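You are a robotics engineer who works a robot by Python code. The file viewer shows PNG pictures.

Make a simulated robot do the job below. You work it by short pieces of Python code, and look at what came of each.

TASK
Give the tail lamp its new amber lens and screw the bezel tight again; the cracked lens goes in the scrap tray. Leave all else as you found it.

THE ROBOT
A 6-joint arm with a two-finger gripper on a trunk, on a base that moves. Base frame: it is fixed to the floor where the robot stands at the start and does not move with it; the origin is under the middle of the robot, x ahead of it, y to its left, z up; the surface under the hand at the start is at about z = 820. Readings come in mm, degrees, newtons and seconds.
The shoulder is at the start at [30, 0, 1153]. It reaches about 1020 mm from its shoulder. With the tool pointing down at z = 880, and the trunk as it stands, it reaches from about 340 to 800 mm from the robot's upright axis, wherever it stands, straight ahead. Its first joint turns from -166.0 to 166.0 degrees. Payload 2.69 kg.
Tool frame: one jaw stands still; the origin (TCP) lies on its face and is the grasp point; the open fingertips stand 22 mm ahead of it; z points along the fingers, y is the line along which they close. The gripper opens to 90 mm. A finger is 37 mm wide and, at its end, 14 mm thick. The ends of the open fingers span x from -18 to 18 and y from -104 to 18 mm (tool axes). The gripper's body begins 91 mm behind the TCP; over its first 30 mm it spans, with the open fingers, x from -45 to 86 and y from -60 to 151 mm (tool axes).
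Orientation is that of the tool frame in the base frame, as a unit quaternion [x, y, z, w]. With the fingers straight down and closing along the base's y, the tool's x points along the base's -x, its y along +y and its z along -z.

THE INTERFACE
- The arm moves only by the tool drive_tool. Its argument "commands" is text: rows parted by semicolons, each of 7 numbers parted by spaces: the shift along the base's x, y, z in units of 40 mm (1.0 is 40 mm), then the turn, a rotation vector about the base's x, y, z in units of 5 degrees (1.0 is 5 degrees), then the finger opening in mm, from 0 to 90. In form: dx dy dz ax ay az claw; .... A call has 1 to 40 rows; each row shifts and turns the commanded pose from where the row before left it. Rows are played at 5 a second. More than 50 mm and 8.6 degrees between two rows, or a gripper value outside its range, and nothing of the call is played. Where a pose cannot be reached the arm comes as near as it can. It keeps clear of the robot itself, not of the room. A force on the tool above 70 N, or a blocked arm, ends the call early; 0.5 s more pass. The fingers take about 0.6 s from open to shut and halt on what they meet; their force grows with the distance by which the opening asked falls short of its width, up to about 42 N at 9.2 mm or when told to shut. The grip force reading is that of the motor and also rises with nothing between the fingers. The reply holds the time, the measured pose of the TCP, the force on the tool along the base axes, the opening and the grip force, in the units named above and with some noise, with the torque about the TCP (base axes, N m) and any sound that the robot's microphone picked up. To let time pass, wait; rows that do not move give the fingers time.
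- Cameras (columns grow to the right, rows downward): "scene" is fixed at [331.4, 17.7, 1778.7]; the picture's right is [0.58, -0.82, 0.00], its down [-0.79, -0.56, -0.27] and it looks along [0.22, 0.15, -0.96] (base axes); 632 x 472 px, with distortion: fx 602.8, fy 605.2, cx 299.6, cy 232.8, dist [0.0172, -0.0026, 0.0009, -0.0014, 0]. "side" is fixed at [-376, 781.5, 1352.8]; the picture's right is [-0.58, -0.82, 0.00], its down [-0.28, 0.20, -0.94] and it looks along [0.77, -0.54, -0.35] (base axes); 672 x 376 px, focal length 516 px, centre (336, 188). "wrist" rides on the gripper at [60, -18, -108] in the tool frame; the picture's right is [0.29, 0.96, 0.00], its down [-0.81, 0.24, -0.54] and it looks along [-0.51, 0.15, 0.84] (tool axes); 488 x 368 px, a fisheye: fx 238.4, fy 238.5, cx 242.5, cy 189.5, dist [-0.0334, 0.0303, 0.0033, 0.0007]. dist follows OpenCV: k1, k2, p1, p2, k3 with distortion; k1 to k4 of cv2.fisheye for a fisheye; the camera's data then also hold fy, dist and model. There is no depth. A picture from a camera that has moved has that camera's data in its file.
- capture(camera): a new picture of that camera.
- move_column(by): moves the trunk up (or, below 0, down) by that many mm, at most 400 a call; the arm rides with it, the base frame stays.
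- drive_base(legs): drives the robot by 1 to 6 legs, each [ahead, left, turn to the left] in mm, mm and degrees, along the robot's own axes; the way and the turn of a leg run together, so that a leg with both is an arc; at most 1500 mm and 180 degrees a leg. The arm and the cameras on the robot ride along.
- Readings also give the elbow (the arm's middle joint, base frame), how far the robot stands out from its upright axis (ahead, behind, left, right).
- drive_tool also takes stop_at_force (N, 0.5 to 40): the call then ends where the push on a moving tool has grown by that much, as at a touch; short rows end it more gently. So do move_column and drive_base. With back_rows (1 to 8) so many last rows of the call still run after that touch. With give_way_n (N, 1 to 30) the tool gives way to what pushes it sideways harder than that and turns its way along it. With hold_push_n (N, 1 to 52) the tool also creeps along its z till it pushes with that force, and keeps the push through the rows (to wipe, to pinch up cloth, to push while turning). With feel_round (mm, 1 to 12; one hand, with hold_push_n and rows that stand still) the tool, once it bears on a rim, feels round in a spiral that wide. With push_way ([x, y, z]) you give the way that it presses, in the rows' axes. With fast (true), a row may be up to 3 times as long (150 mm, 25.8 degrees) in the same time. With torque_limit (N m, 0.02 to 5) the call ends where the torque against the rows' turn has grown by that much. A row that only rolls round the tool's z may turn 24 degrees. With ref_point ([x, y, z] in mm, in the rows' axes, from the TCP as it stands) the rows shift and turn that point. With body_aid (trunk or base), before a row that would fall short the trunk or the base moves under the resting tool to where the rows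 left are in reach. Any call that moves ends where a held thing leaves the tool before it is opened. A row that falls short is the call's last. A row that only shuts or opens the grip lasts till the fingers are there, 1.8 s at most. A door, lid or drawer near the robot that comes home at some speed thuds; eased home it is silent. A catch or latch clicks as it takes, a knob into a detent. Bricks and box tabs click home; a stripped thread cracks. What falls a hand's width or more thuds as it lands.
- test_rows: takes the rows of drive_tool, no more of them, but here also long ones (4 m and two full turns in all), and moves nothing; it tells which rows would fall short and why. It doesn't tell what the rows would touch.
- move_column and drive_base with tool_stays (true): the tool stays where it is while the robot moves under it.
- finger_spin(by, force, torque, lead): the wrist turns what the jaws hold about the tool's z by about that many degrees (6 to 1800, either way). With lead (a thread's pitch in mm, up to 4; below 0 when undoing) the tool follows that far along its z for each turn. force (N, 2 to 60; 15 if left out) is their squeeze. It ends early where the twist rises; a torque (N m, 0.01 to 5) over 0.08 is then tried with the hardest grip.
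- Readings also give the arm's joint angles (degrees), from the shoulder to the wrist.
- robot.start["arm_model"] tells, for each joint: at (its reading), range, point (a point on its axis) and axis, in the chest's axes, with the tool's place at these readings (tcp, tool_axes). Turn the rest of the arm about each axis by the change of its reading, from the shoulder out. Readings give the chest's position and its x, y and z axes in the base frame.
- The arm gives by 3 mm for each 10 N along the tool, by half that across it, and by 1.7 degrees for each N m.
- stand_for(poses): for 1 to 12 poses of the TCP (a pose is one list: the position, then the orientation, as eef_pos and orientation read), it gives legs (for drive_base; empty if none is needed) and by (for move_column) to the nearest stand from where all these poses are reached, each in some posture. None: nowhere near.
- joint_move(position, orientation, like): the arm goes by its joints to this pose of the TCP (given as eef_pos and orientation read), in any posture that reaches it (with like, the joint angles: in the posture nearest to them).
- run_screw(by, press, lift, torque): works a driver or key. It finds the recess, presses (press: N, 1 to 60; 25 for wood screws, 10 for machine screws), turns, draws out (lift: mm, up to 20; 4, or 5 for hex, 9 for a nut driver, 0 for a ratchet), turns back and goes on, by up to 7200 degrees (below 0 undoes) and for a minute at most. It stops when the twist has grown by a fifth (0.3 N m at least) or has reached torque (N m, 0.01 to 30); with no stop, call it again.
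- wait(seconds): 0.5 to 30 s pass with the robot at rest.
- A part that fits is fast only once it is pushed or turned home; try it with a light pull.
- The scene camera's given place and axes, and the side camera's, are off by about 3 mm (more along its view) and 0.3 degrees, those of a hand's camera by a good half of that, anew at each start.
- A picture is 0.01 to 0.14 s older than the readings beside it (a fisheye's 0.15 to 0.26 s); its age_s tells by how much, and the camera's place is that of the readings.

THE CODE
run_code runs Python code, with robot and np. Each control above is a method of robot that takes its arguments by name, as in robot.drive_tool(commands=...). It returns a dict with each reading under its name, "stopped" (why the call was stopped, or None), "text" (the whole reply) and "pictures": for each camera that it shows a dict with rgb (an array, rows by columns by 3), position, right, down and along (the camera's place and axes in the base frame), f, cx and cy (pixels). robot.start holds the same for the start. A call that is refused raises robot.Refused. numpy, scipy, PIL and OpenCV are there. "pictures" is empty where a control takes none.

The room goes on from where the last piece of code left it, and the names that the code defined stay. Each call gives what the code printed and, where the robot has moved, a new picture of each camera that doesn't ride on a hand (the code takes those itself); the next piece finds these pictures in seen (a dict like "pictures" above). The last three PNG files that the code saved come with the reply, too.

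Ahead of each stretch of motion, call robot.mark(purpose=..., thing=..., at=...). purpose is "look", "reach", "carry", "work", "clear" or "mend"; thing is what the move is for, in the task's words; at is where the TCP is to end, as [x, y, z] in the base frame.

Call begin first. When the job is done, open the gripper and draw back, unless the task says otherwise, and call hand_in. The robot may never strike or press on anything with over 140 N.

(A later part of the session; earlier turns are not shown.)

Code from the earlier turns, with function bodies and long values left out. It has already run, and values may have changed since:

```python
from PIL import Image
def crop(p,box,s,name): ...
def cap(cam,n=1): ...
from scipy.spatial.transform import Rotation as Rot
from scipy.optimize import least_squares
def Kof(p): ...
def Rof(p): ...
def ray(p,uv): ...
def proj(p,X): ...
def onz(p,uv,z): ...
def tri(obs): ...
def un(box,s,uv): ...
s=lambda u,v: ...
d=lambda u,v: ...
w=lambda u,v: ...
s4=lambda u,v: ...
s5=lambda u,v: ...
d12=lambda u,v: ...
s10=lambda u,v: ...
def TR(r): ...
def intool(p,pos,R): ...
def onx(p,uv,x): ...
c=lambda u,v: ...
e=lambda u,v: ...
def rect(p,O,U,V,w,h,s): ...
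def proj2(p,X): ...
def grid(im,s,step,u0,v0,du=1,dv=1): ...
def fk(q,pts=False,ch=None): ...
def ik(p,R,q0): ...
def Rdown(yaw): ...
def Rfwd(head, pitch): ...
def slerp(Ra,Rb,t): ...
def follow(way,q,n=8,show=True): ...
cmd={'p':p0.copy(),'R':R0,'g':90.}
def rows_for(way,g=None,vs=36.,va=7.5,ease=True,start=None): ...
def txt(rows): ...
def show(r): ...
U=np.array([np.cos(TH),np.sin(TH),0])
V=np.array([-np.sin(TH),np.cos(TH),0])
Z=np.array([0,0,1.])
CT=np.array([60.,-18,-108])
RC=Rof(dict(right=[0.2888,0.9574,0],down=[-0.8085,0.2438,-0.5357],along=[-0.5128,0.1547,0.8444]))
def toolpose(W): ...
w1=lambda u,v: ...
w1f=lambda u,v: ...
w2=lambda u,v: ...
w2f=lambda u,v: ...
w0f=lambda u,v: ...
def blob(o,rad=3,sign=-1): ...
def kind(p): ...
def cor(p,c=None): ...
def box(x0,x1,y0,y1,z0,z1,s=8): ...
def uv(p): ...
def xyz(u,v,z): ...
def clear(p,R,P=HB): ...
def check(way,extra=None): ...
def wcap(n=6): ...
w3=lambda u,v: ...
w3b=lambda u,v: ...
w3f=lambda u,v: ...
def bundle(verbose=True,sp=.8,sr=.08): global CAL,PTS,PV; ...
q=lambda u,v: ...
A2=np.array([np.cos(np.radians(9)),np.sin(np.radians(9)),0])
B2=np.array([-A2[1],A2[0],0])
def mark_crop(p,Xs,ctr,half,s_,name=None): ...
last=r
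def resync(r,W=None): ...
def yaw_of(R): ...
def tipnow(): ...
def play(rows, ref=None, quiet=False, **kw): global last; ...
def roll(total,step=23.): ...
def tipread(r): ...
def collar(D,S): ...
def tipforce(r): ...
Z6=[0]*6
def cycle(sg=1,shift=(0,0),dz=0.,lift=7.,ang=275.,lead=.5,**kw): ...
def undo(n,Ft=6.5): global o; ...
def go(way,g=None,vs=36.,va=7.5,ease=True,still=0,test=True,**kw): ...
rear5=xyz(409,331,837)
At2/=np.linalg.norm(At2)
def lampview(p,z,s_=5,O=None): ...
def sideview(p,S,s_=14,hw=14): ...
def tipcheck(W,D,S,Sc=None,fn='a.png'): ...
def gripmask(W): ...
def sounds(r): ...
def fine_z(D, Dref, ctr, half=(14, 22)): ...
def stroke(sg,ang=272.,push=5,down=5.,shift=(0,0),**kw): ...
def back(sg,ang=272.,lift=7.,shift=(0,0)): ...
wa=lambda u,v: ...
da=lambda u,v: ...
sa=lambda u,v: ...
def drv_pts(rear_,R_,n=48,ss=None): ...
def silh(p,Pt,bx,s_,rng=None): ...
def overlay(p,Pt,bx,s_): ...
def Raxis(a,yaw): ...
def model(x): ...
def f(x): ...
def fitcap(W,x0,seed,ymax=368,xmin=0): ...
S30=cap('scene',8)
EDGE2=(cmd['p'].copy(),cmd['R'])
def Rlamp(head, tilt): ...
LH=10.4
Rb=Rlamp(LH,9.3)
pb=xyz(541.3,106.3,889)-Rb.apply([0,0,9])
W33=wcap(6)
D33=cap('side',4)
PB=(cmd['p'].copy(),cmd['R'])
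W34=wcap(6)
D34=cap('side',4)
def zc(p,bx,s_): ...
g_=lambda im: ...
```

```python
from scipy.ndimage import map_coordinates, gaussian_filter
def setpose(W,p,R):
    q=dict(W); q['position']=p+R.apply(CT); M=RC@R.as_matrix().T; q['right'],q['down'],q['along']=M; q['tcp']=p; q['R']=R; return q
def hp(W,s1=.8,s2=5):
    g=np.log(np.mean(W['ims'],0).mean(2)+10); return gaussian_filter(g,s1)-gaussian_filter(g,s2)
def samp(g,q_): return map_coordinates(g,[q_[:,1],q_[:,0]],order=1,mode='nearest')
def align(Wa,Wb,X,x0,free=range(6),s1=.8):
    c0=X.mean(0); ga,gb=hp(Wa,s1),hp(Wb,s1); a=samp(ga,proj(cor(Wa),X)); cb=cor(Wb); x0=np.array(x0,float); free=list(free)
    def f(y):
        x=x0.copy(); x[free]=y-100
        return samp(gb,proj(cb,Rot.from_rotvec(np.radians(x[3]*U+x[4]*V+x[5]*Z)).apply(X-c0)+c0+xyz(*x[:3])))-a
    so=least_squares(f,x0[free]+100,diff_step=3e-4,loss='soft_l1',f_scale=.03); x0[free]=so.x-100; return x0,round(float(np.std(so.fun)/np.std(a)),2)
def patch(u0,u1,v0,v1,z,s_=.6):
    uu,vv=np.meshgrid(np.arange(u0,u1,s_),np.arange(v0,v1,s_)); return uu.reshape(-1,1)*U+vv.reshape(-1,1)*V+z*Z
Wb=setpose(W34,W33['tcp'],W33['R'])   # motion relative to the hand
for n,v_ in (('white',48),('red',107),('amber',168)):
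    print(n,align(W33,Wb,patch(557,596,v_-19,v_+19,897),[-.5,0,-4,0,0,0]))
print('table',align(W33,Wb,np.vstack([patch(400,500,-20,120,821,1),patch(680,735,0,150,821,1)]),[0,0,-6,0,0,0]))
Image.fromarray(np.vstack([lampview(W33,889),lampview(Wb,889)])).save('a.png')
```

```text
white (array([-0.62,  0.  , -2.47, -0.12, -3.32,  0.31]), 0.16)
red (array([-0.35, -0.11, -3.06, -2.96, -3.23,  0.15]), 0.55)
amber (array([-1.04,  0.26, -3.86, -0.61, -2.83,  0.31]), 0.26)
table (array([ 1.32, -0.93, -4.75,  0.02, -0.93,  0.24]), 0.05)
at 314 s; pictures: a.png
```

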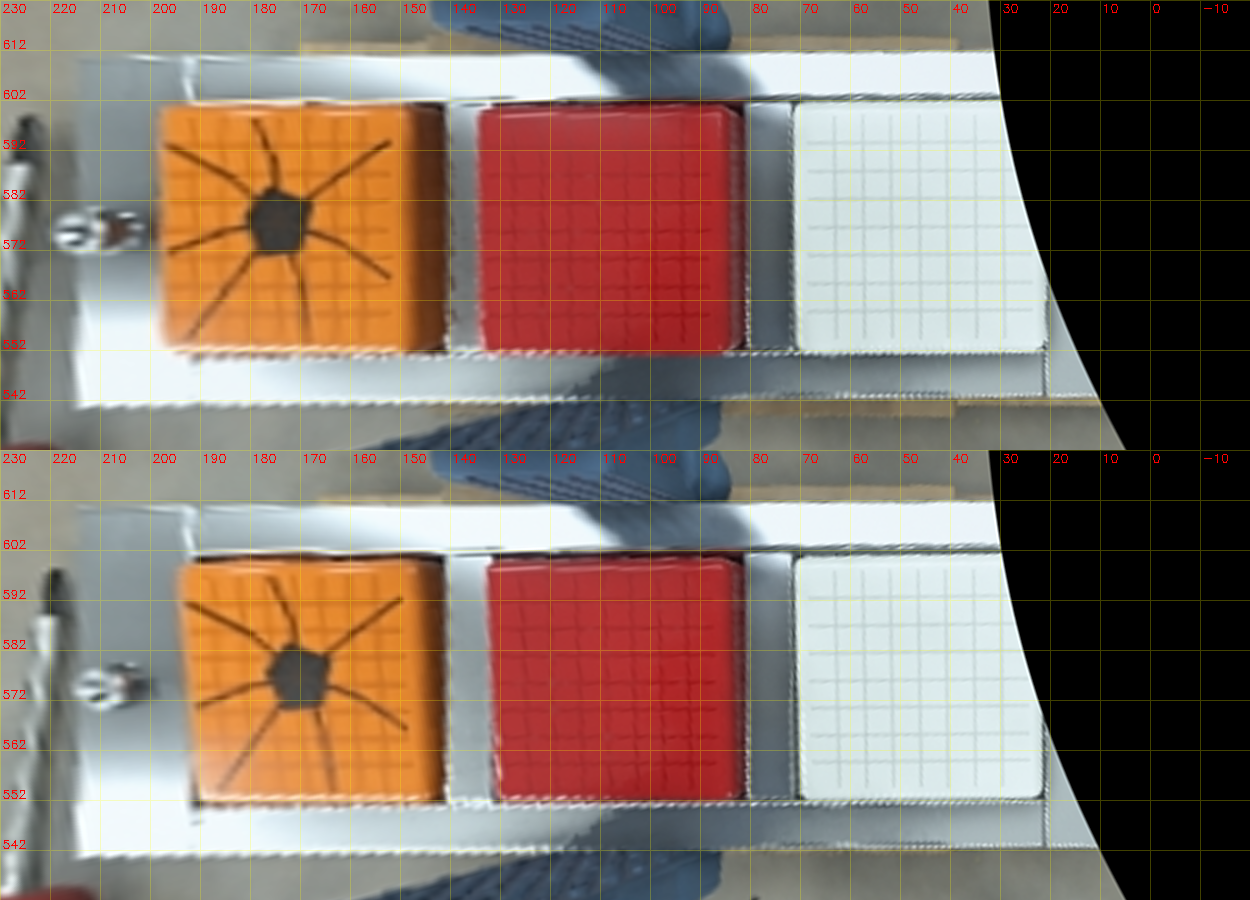

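```python
BC=Rb.inv().apply(xyz(576.5,106.3,889)-PB[0]); print(BC)
def bezforce(r):
    F=np.array(r.get('mean force',r['contact_force']),float); T=np.array(r['ft_torque'])-np.cross(cmd['R'].apply(BC)/1000,F); return uv(F),uv(T)
print(bezforce(last))
r=play([np.r_[U*.7+V*.25,0,0,-.3]]*2+[Z6]*3,ref=BC,quiet=True); print(bezforce(r))
W35=wcap(4); Wb=setpose(W35,W33['tcp'],W33['R'])
for n,v_ in (('white',48),('amber',168)): print(n,align(W33,Wb,patch(557,596,v_-19,v_+19,897),[-.5,0,-4,0,-1,0]))
crop(cap('side',4),(255,160,365,260),9,'b.png')
```

```text
[  0.42 -34.04   3.43]
(array([ 0.61,  1.54, -4.12]), array([ 0.11,  0.01, -0.39]))
(array([ 0.26,  0.34, -2.43]), array([ 0.21, -0.01,  0.04]))
tcp(cam) [518.68 195.58 905.41] -cmd [-0.33 -1.86  0.53] [0.44 0.47 0.06]
white (array([-0.07, -0.1 , -4.41, -0.52, -0.39,  0.  ]), 0.17)
amber (array([-0.49,  0.53, -6.75, -1.55,  0.04,  0.06]), 0.3)
at 315 s; pictures: scene, side, b.png
```

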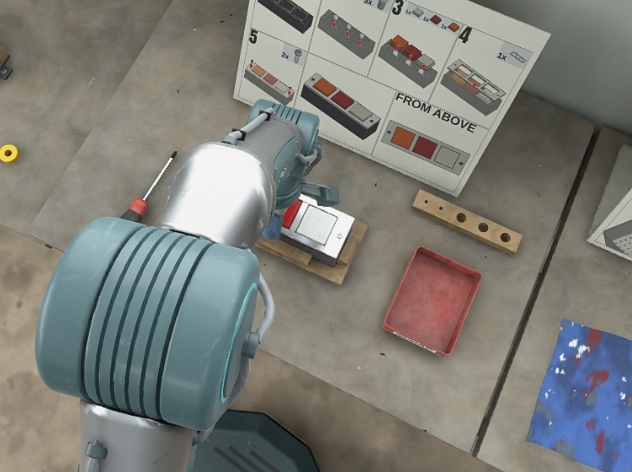

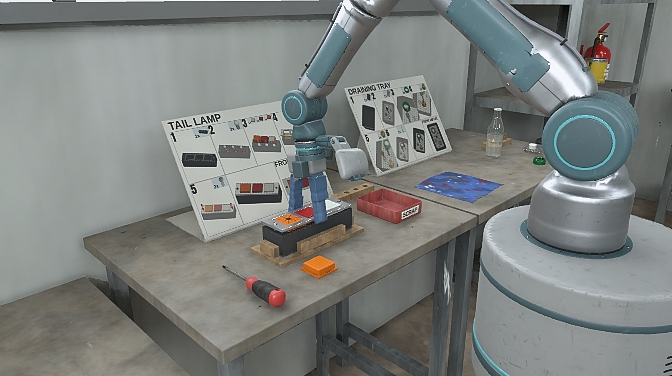

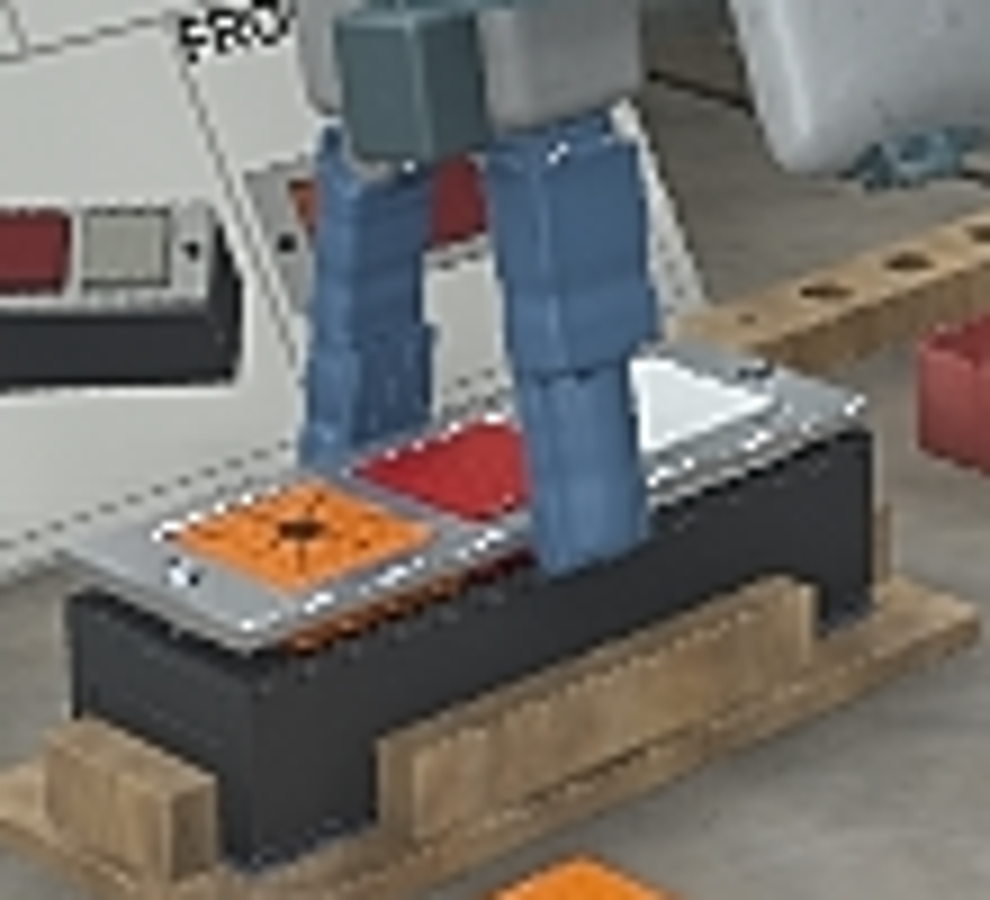

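```python
r=play([np.r_[V*1.0,0,0,0],Z6,np.r_[-V*1.8,0,0,0],Z6,np.r_[V*1.0+U*.8,0,0,0],Z6,np.r_[-U*.7,0,0,0]]+[Z6]*3,ref=BC,quiet=True); print(bezforce(r),sounds(r))
W36=wcap(4); Wb=setpose(W36,W33['tcp'],W33['R'])
for n,v_,z_ in (('white',48,-5),('amber',168,-6.5)): print(n,align(W33,Wb,patch(557,596,v_-19,v_+19,897),[0,0,z_,0,0,0]))
crop(cap('side',4),(255,160,365,260),9,'b.png')
```

```text
(array([-0.26, -0.85, -2.41]), array([0.16, 0.  , 0.02])) []
tcp(cam) [521.67 195.83 904.1 ] -cmd [ 2.6  -1.81 -0.78] [0.23 0.33 0.02]
white (array([-0.25, -0.48, -5.18, -1.71,  0.76,  0.2 ]), 0.18)
amber (array([-0.44, -0.08, -6.47, -1.11, -0.36,  0.04]), 0.35)
at 318 s; pictures: scene, side, b.png
```

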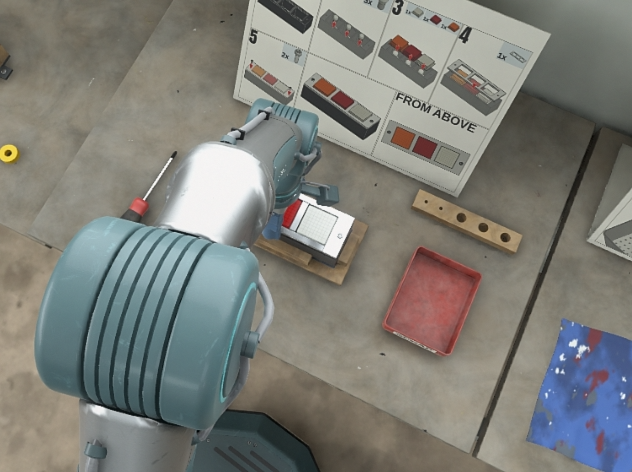

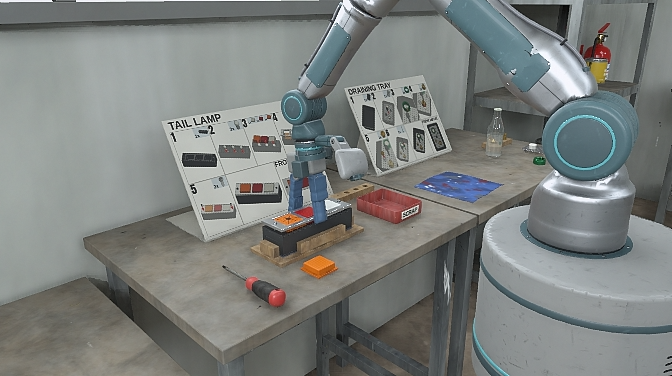

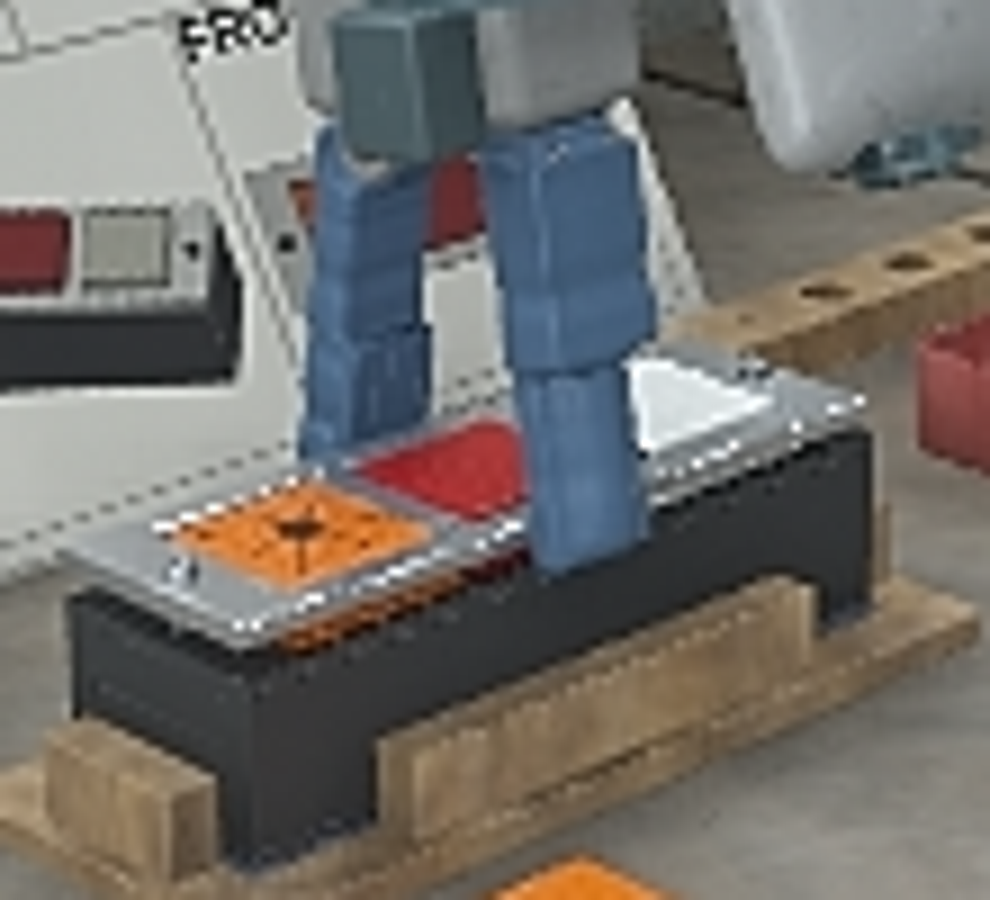

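```python
def sep(W,z0,tilt=-.7):
    Wb=setpose(W,W33['tcp'],W33['R']); X=np.vstack([patch(557,596,v_-19,v_+19,897) for v_ in (50,107,168)])
    best=None
    for z_ in (z0-1.5,z0,z0+1.5):
        o_=align(W33,Wb,X,[0,0,z_,tilt,0,0],s1=1.0)
        if best is None or o_[1]<best[1]: best=o_
    x=best[0]; print('lamp rel. hand',x,best[1],'gap R',round(-x[2]+100*np.radians(x[3]),2),'gap L',round(-x[2]-97*np.radians(x[3]),2)); return x
sep(W34,-3); sep(W35,-5.5); sep(W36,-5.7)
r=play([np.r_[-V*.25+Z*.75,0,0,0]]*2+[np.r_[Z*.75,0,0,0]]*2+[Z6]*3,ref=BC,quiet=True); print(bezforce(r),sounds(r))
W37=wcap(4); sep(W37,-8)
crop(cap('side',4),(255,160,365,260),9,'b.png')
```

```text
lamp rel. hand [-0.73  0.05 -3.26 -0.39 -2.98  0.29] 0.28 gap R 2.59 gap L 3.92
lamp rel. hand [-0.17 -0.21 -4.66 -1.38  0.2   0.29] 0.34 gap R 2.26 gap L 6.99
lamp rel. hand [-0.27 -0.64 -5.02 -0.92 -0.26  0.16] 0.39 gap R 3.41 gap L 6.57
(array([ 0.16,  0.3 , -3.02]), array([ 0.28, -0.  , -0.02])) []
tcp(cam) [519.61 195.9  906.76] -cmd [ 0.45 -1.25 -1.12] [0.42 0.43 0.11]
lamp rel. hand [ 0.21 -0.32 -7.29 -1.37 -0.28 -0.11] 0.46 gap R 4.9 gap L 9.62
at 319 s; pictures: scene, side, b.png
```

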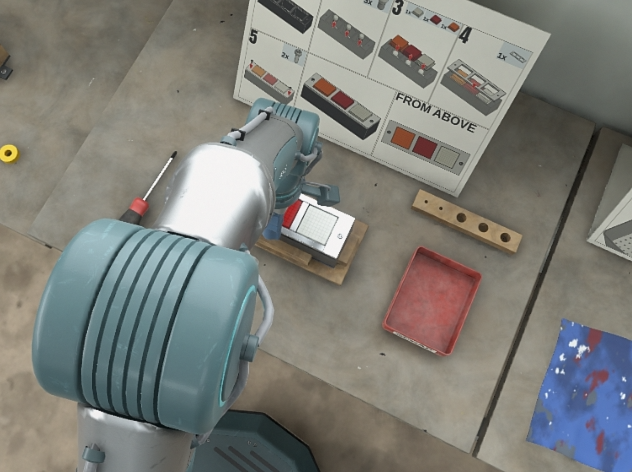

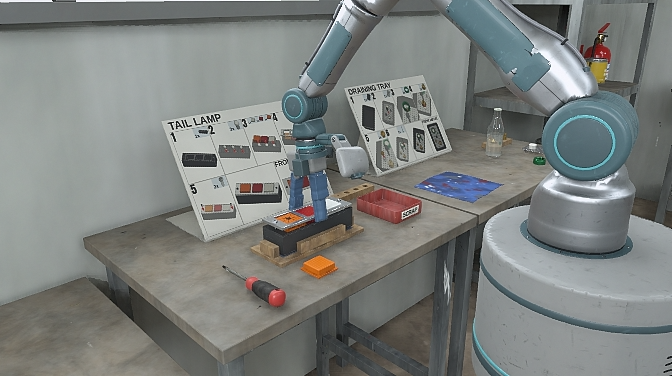

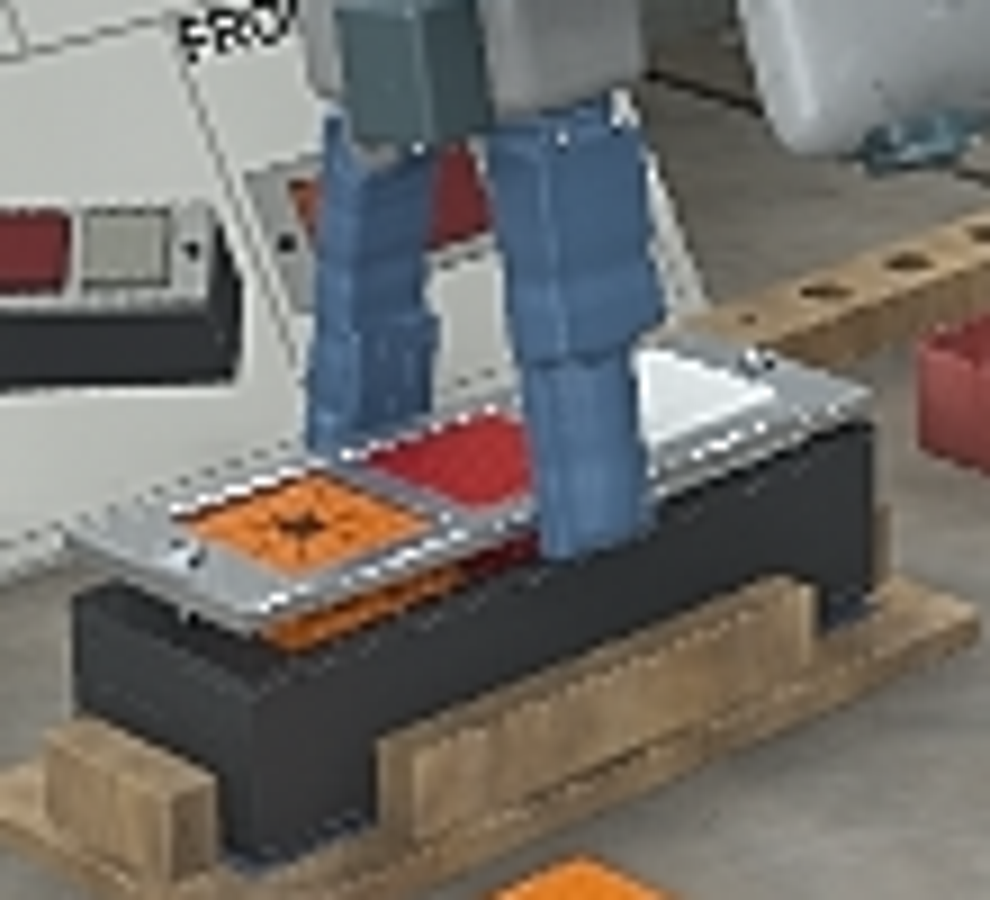

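```python
Wb=setpose(W37,W33['tcp'],W33['R'])
Image.fromarray(np.vstack([lampview(W33,889),lampview(Wb,889)])).save('a.png')
D37=cap('side',6)
Image.fromarray(np.vstack([np.hstack([grid(g_(zc(D,(258,208,303,245),14)),14,5,258,208),grid(g_(zc(D,(315,196,360,233),14)),14,5,315,196)]) for D in (D33,D37)])).save('b.png')
```

```text
at 319 s; pictures: a.png, b.png
```

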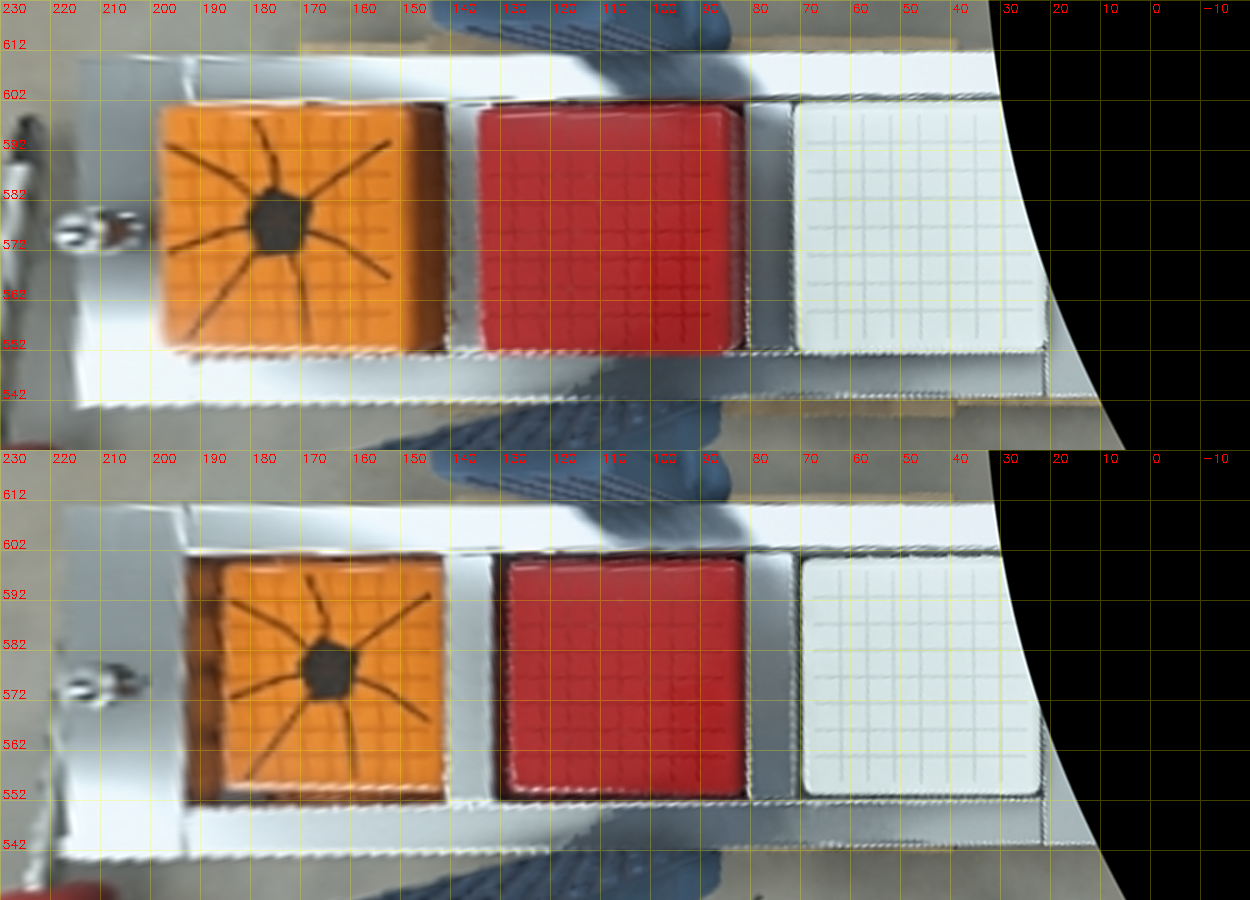

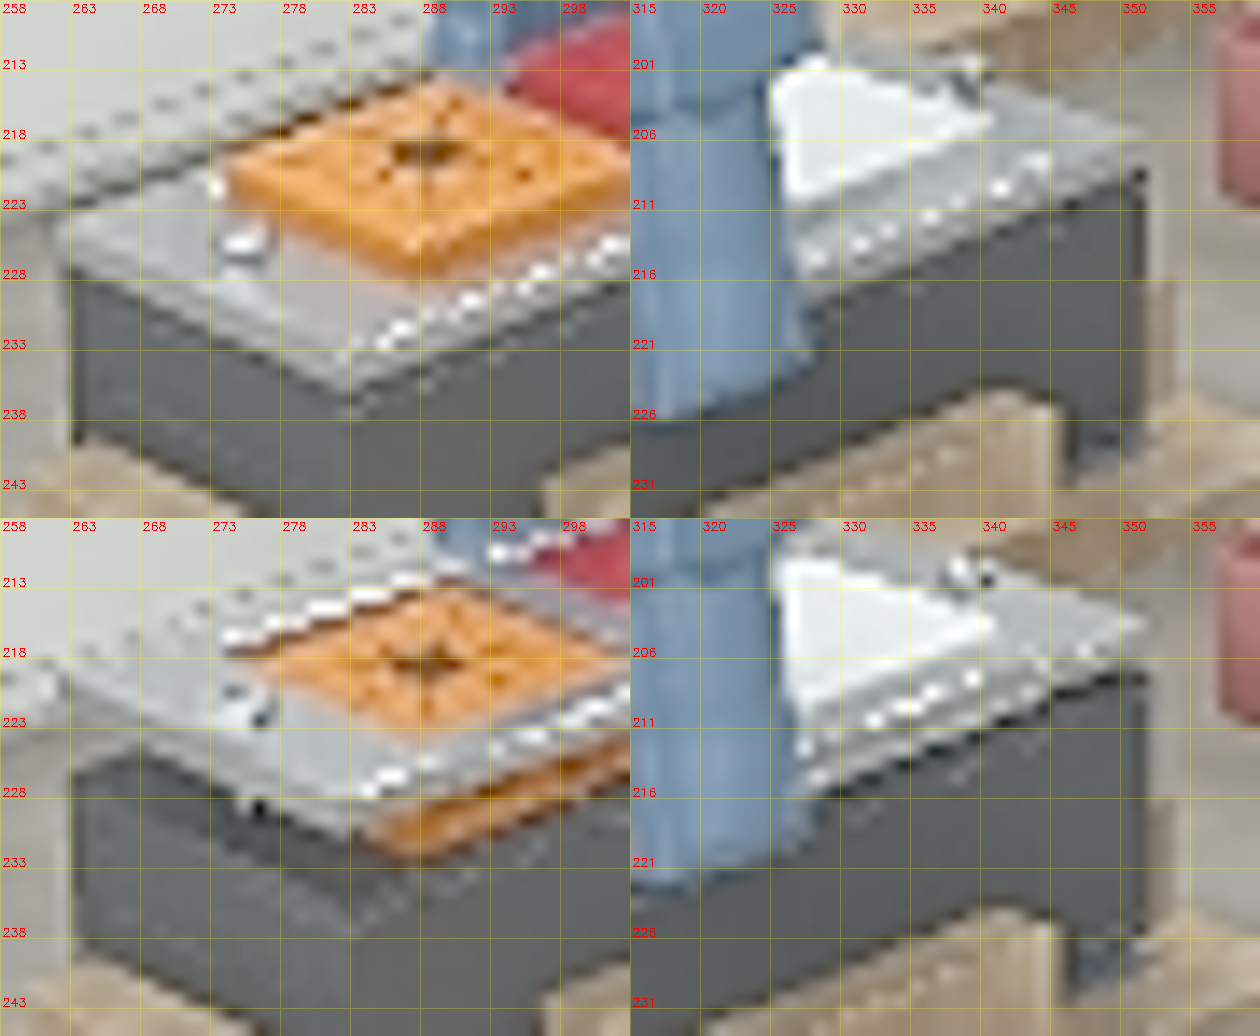

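```python
robot.mark(purpose='mend',thing='bezel set back, right screw still in its thread',at=PB[0].tolist())
r=play([np.r_[-Z*1.25,U*-.14]]*7+[np.r_[-Z*.8,0,0,0]]*2+[Z6]*2,ref=BC,stop_at_force=7); print(bezforce(r),sounds(r))
W38=wcap(4); sep(W38,-1,0)
Wb=setpose(W38,W33['tcp'],W33['R'])
Image.fromarray(np.vstack([lampview(W33,889),lampview(Wb,889)])).save('a.png')
crop(cap('side',4),(255,160,365,260),9,'b.png')
```

```text
t 321.7 pos [518.6 196.6 899.7] dp [-0.53 -0.71  2.18] dR [-0.09 -0.02  0.06] F [0.0, -1.1, 1.0] T [-0.01, -0.02, 0.03] g 69.2 27.1 stop stopped in row 11: the force on the tool changed by as much as was asked; the commanded pose now lies on the row's line, as far along as the tool got
    mean force: [-1.63, -1.23, 5.04] | joint angles: [-21.5, 44.2, 0.0, 100.0, 1.2, 45.1, -79.1] | joints allow a turn about the tool's z of: [250.0, -90.0] | stopped in row 11: the force on the tool changed by as much as was asked; the commanded pose now lies on the row's line, as far along as the tool got
STOP stopped in row 11: the force on the tool changed by as much as was asked; the commanded pose now lies on the row's line, as far along as the tool got
(array([-1.81, -0.94,  5.04]), array([-0.  ,  0.13,  0.06])) ["stopped in row 11: the force on the tool changed by as much as was asked; the commanded pose now lies on the row's line, as far along as the tool got"]
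tcp(cam) [519.92 196.02 900.57] -cmd [ 0.66 -0.29  0.44] [ 0.06  0.03 -0.08]
lamp rel. hand [-0.13 -0.45 -1.6   1.09  0.12  0.21] 0.15 gap R 3.5 gap L -0.25
at 322 s; pictures: scene, side, a.png, b.png
```

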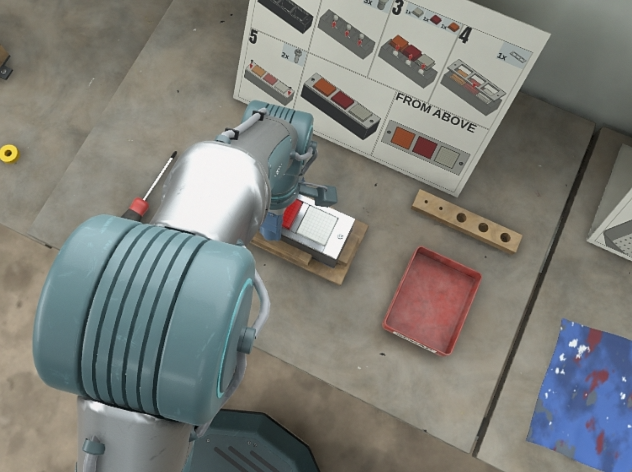

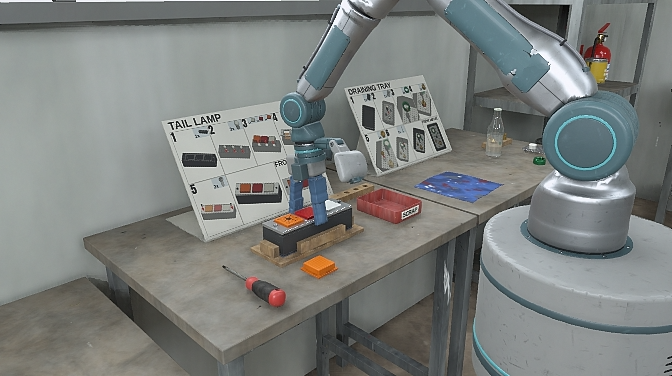

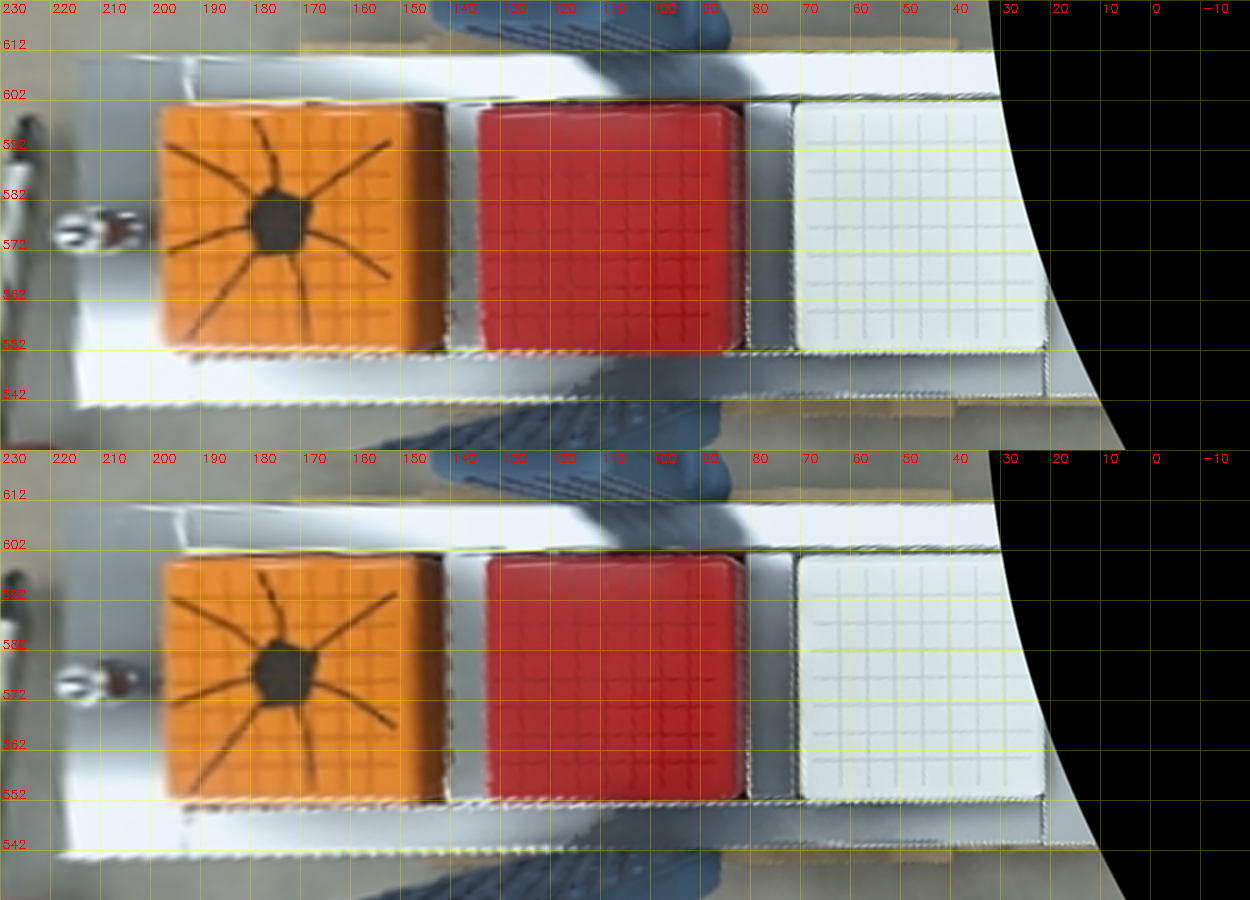

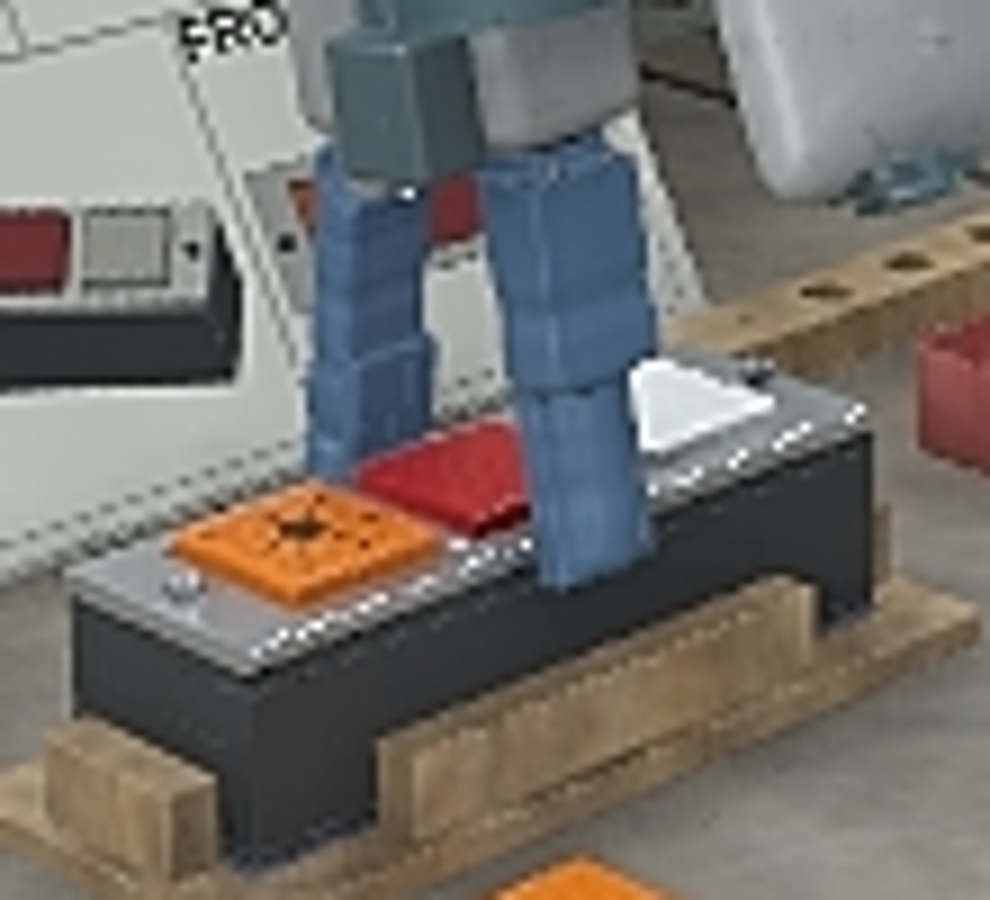

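```python
r=go([(cmd['p'],cmd['R'])],g=80)
Rh=Rfwd(8,3.1); ph=EDGE2[0].copy(); ph[2]=839
way=[(cmd['p']-U*4+Z*4,cmd['R'],80),(cmd['p']-U*6+Z*45,cmd['R'],80),([470,260,965],Rfwd(-45,80),48),([390,350,925],Rfwd(0,40),48),(ph-A2*50-B2*4+Z*28,Rfwd(8,12),48),(ph-A2*45-B2*4+Z*8,Rh,48)]
check(way)
robot.mark(purpose='mend',thing='screwdriver, to finish the right screw',at=ph.tolist())
r=go(way,va=8.5,vs=30,still=3)
W39=wcap(4); S39=cap('scene',8)
ims=[grid(rect(cor(p),rear5-At2*20+B2*40,At2,-B2,240,80,5.5),5.5,10,-20,40,1,-1) for p in (W39,S39)]
Image.fromarray(np.vstack(ims)).save('a.png')
Image.fromarray(np.vstack([lampview(S30,889),lampview(S39,889)])).save('b.png')
crop(W39,(130,80,290,270),5,'c.png')
```

```text
t 322.2 pos [518.6 196.9 899.4] dp [-0.66  0.59 -0.74] dR [-0.06 -0.03  0.08] F [-1.2, 0.0, 1.4] T [0.01, 0.02, 0.04] g 80.2 0.0 stop None
    mean force: [-0.99, -0.98, 0.75] | joint angles: [-21.5, 44.2, 0.0, 99.9, 1.1, 45.2, -79.1] | joints allow a turn about the tool's z of: [250.0, -90.0]
body {'table': 69, 'lamp': 79, 'fix': 123, 'newlens': 121, 'tray': 179, 'block': 191}
fingers {'table': 7, 'lamp': -26, 'fix': 11, 'newlens': 53, 'tray': 192, 'block': 174}
[515. 196. 904.] [-21.  44.   0. 100.   1.  46. -79.] min|q6| 46.0 q7 -79.0 -79.0
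[513. 195. 945.] [-21.  40.   0. 100.   1.  50. -79.] min|q6| 46.0 q7 -79.0 -79.0
[470. 260. 965.] [-35.  32.   0. 111. -17.  36. -86.] min|q6| 36.0 q7 -86.0 -80.0
[390. 350. 925.] [ -63.   40.    0.  130. -109.   46.  -12.] min|q6| 28.0 q7 -78.0 -12.0
[345. 376. 867.] [ -76.   65.    0.  126. -114.   82.   10.] min|q6| 51.0 q7 -8.0 10.0
[350. 377. 847.] [ -76.   73.    0.  120. -112.   92.   12.] min|q6| 83.0 q7 10.0 12.0
t 326.7 pos [349.4 377.2 845. ] dp [-0.97  0.47 -2.  ] dR [ 0.06 -0.01  0.27] F [0.2, 0.4, -0.2] T [0.02, -0.04, 0.01] g 47.9 0.2 stop None
    mean force: [0.3, 0.13, -0.09] | joint angles: [-76.3, 73.0, 0.0, 120.4, -111.9, 92.0, 12.6] | joints allow a turn about the tool's z of: [160.0, -180.0]
tcp(cam) [348.55 377.46 846.57] -cmd [-1.82  0.74 -0.43] [0.05 0.04 0.1 ]
at 327 s; pictures: scene, side, a.png, b.png, c.png
```

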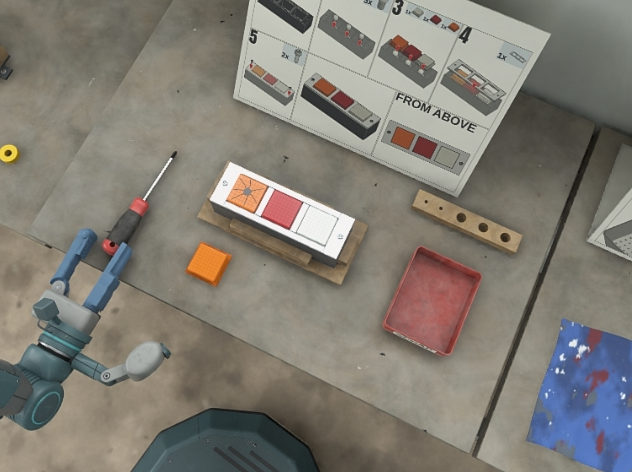

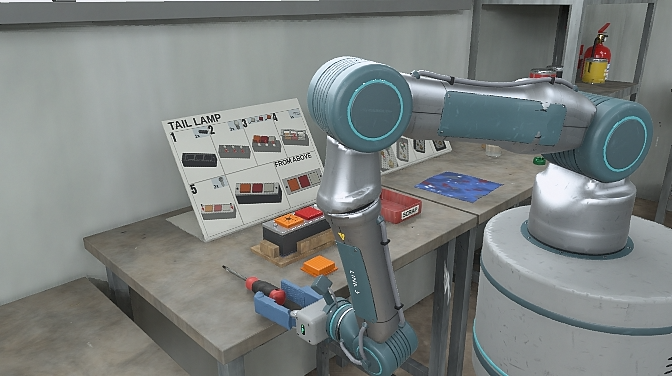

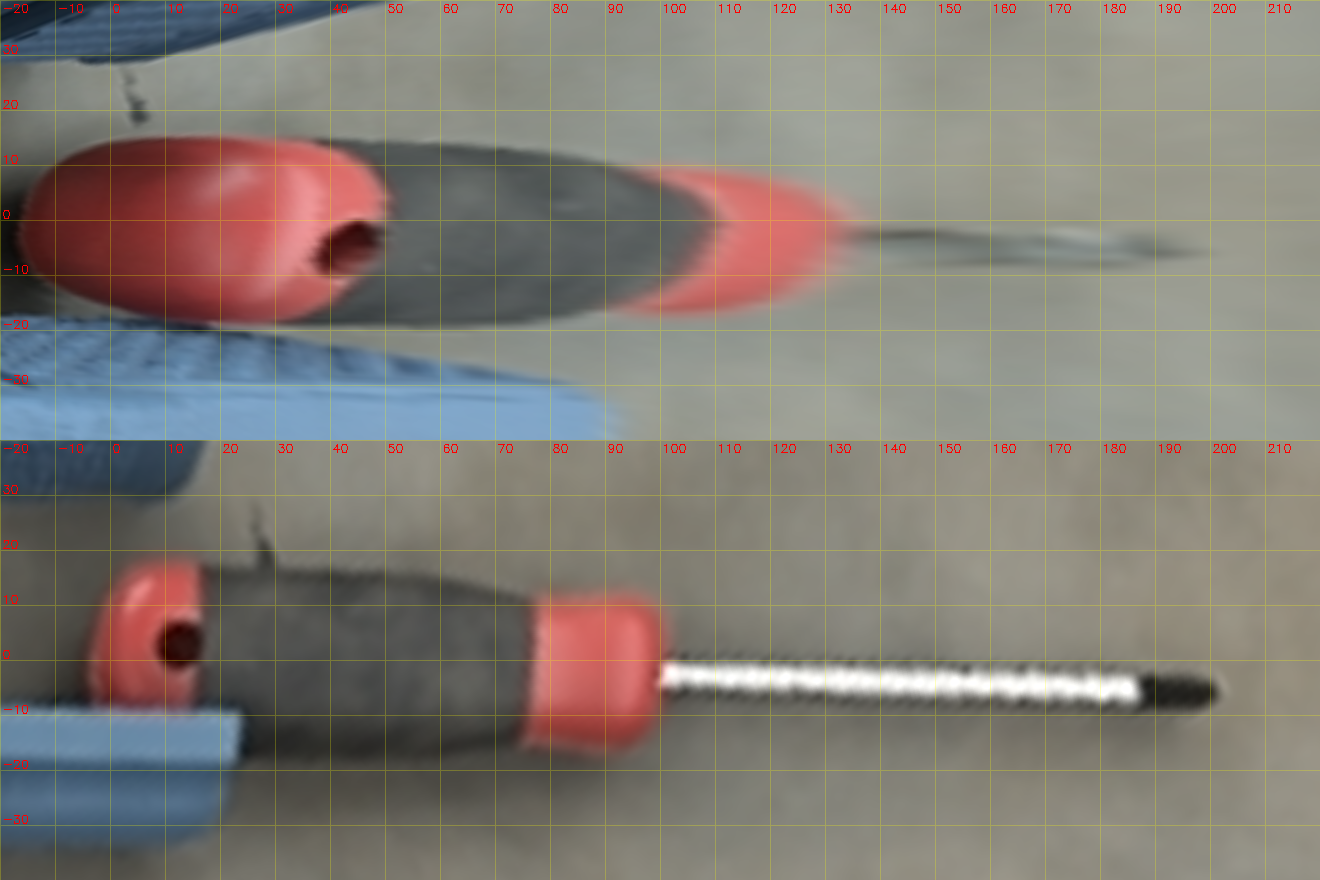

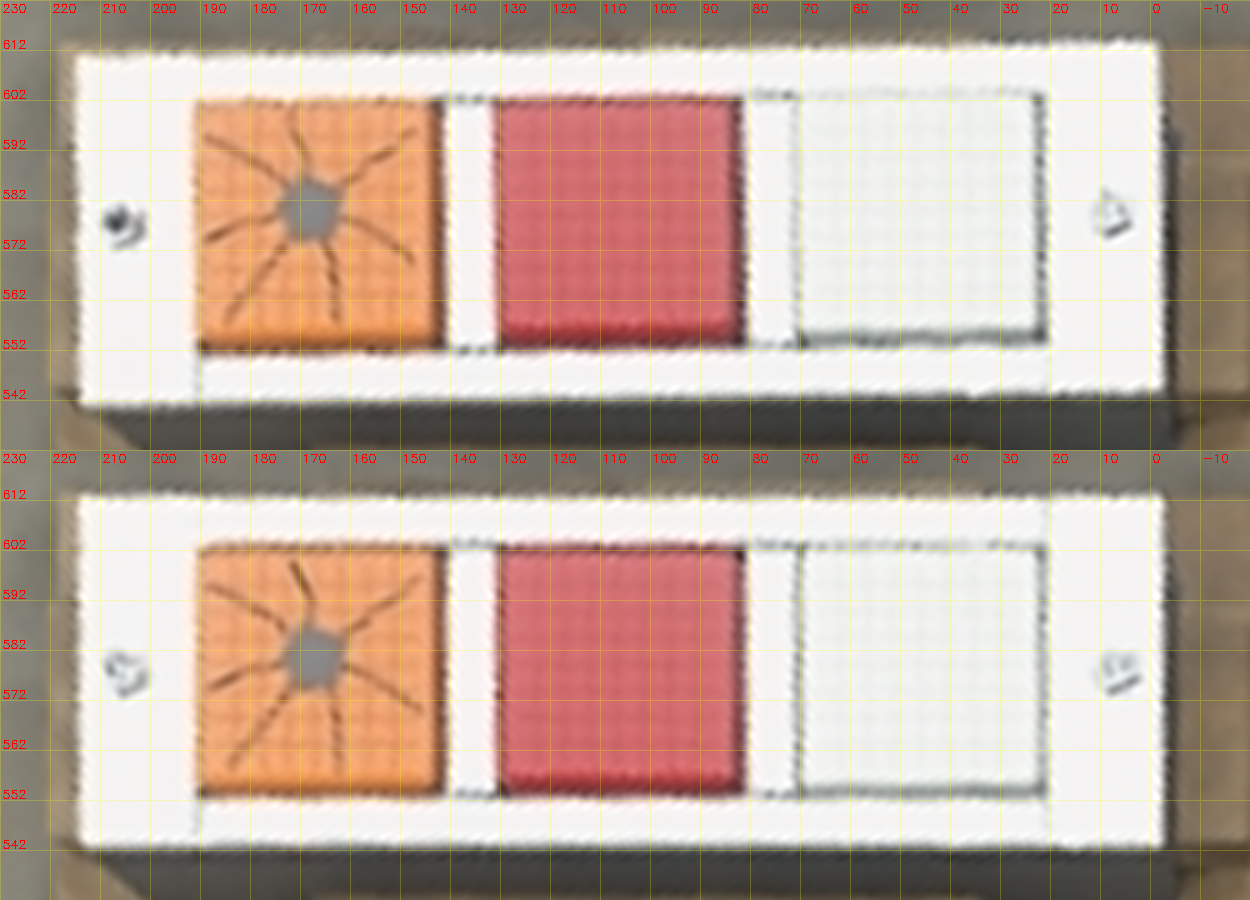

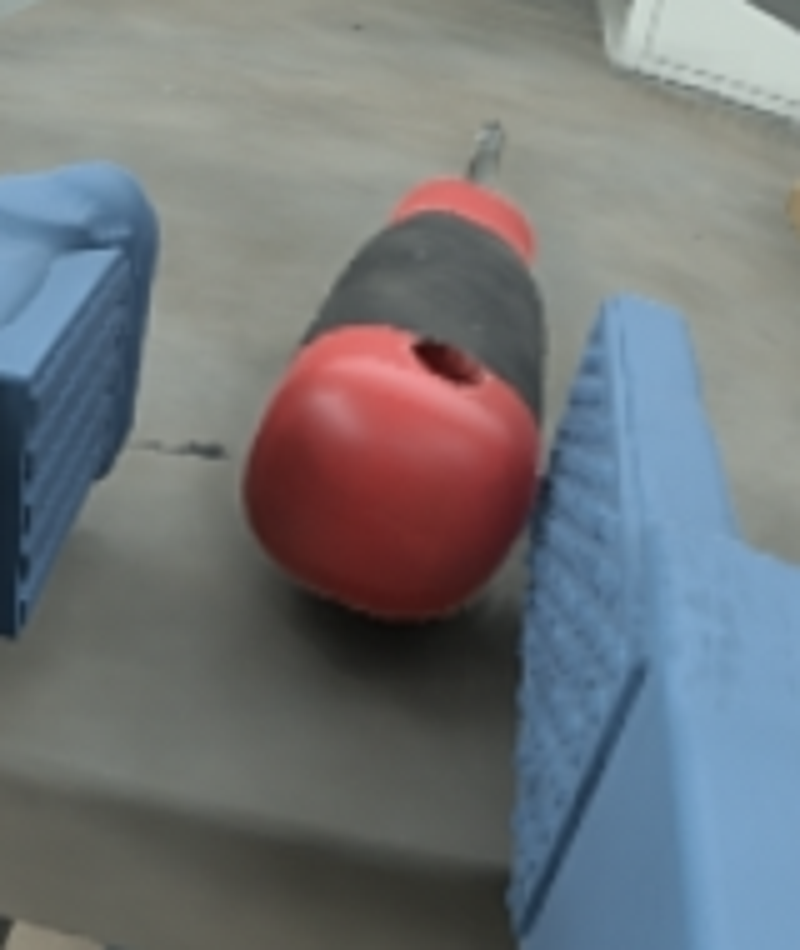

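```python
cmd['p']=cmd['p']+[-1.1,.5,-1.0]
Rh=Rfwd(7.4,3.3)
ph=rear5+A2*41.5+B2*(-1.8-16.6); ph[2]=838.8
r=go([(cmd['p']-B2*3+A2*8,Rh),(ph-B2*3+Z*3,Rh)],vs=16)
r=go([(ph,Rh)],vs=2,ease=False,stop_at_force=4,still=1)
r=go([(cmd['p'],cmd['R'])],g=0,still=1)
EDGE3=(cmd['p'].copy(),cmd['R'])
W40=wcap(6); S40=cap('scene',4)
WT=intool(cor(W40),W40['tcp'],W40['R']); ST=intool(cor(S40),cmd['p'],cmd['R'])
ims=[grid(rect(p,[-4,-50,-60],[0,0,1],[0,1,0],240,60,5.5),5.5,10,-60,-50) for p in (WT,ST)]
Image.fromarray(np.vstack(ims)).save('a.png')
crop(W40,(190,95,260,150),16,'b.png')
```

```text
t 327.9 pos [393.  379.7 841.1] dp [ 1.28 -0.84 -0.7 ] dR [-0.01 -0.21  0.15] F [0.4, 0.6, 0.2] T [0.02, 0.0, 0.01] g 47.9 0.1 stop None
    joint angles: [-69.9, 73.3, 0.0, 117.4, -117.7, 92.0, 9.7] | joints allow a turn about the tool's z of: [160.0, -180.0]
t 329.4 pos [391.9 383.2 837.8] dp [ 0.65 -0.3  -1.  ] dR [ 0.23 -0.2   0.22] F [-0.4, -0.6, 2.9] T [0.14, -0.02, 0.0] g 47.9 0.1 stop stopped in row 4: the force on the tool changed by as much as was asked; the commanded pose now lies on the row's line, as far along as the tool got
    joint angles: [-70.3, 73.8, 0.0, 116.8, -117.4, 91.8, 9.7] | joints allow a turn about the tool's z of: [160.0, -180.0] | stopped in row 4: the force on the tool changed by as much as was asked; the commanded pose now lies on the row's line, as far along as the tool got
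t 330.6 pos [392.  383.3 838. ] dp [0.1 0.1 0.2] dR [-0.17  0.07 -0.  ] F [0.1, 0.1, 3.1] T [0.13, 0.03, -0.04] g 31.7 41.2 stop None
    mean force: [-0.06, -0.2, 1.2] | joint angles: [-70.3, 73.8, 0.0, 116.8, -117.5, 91.9, 9.5] | joints allow a turn about the tool's z of: [160.0, -180.0]
tcp(cam) [391.93 382.76 839.78] -cmd [ 0.03 -0.44  1.98] [-0.04  0.03  0.07]
at 331 s; pictures: scene, side, a.png, b.png
```

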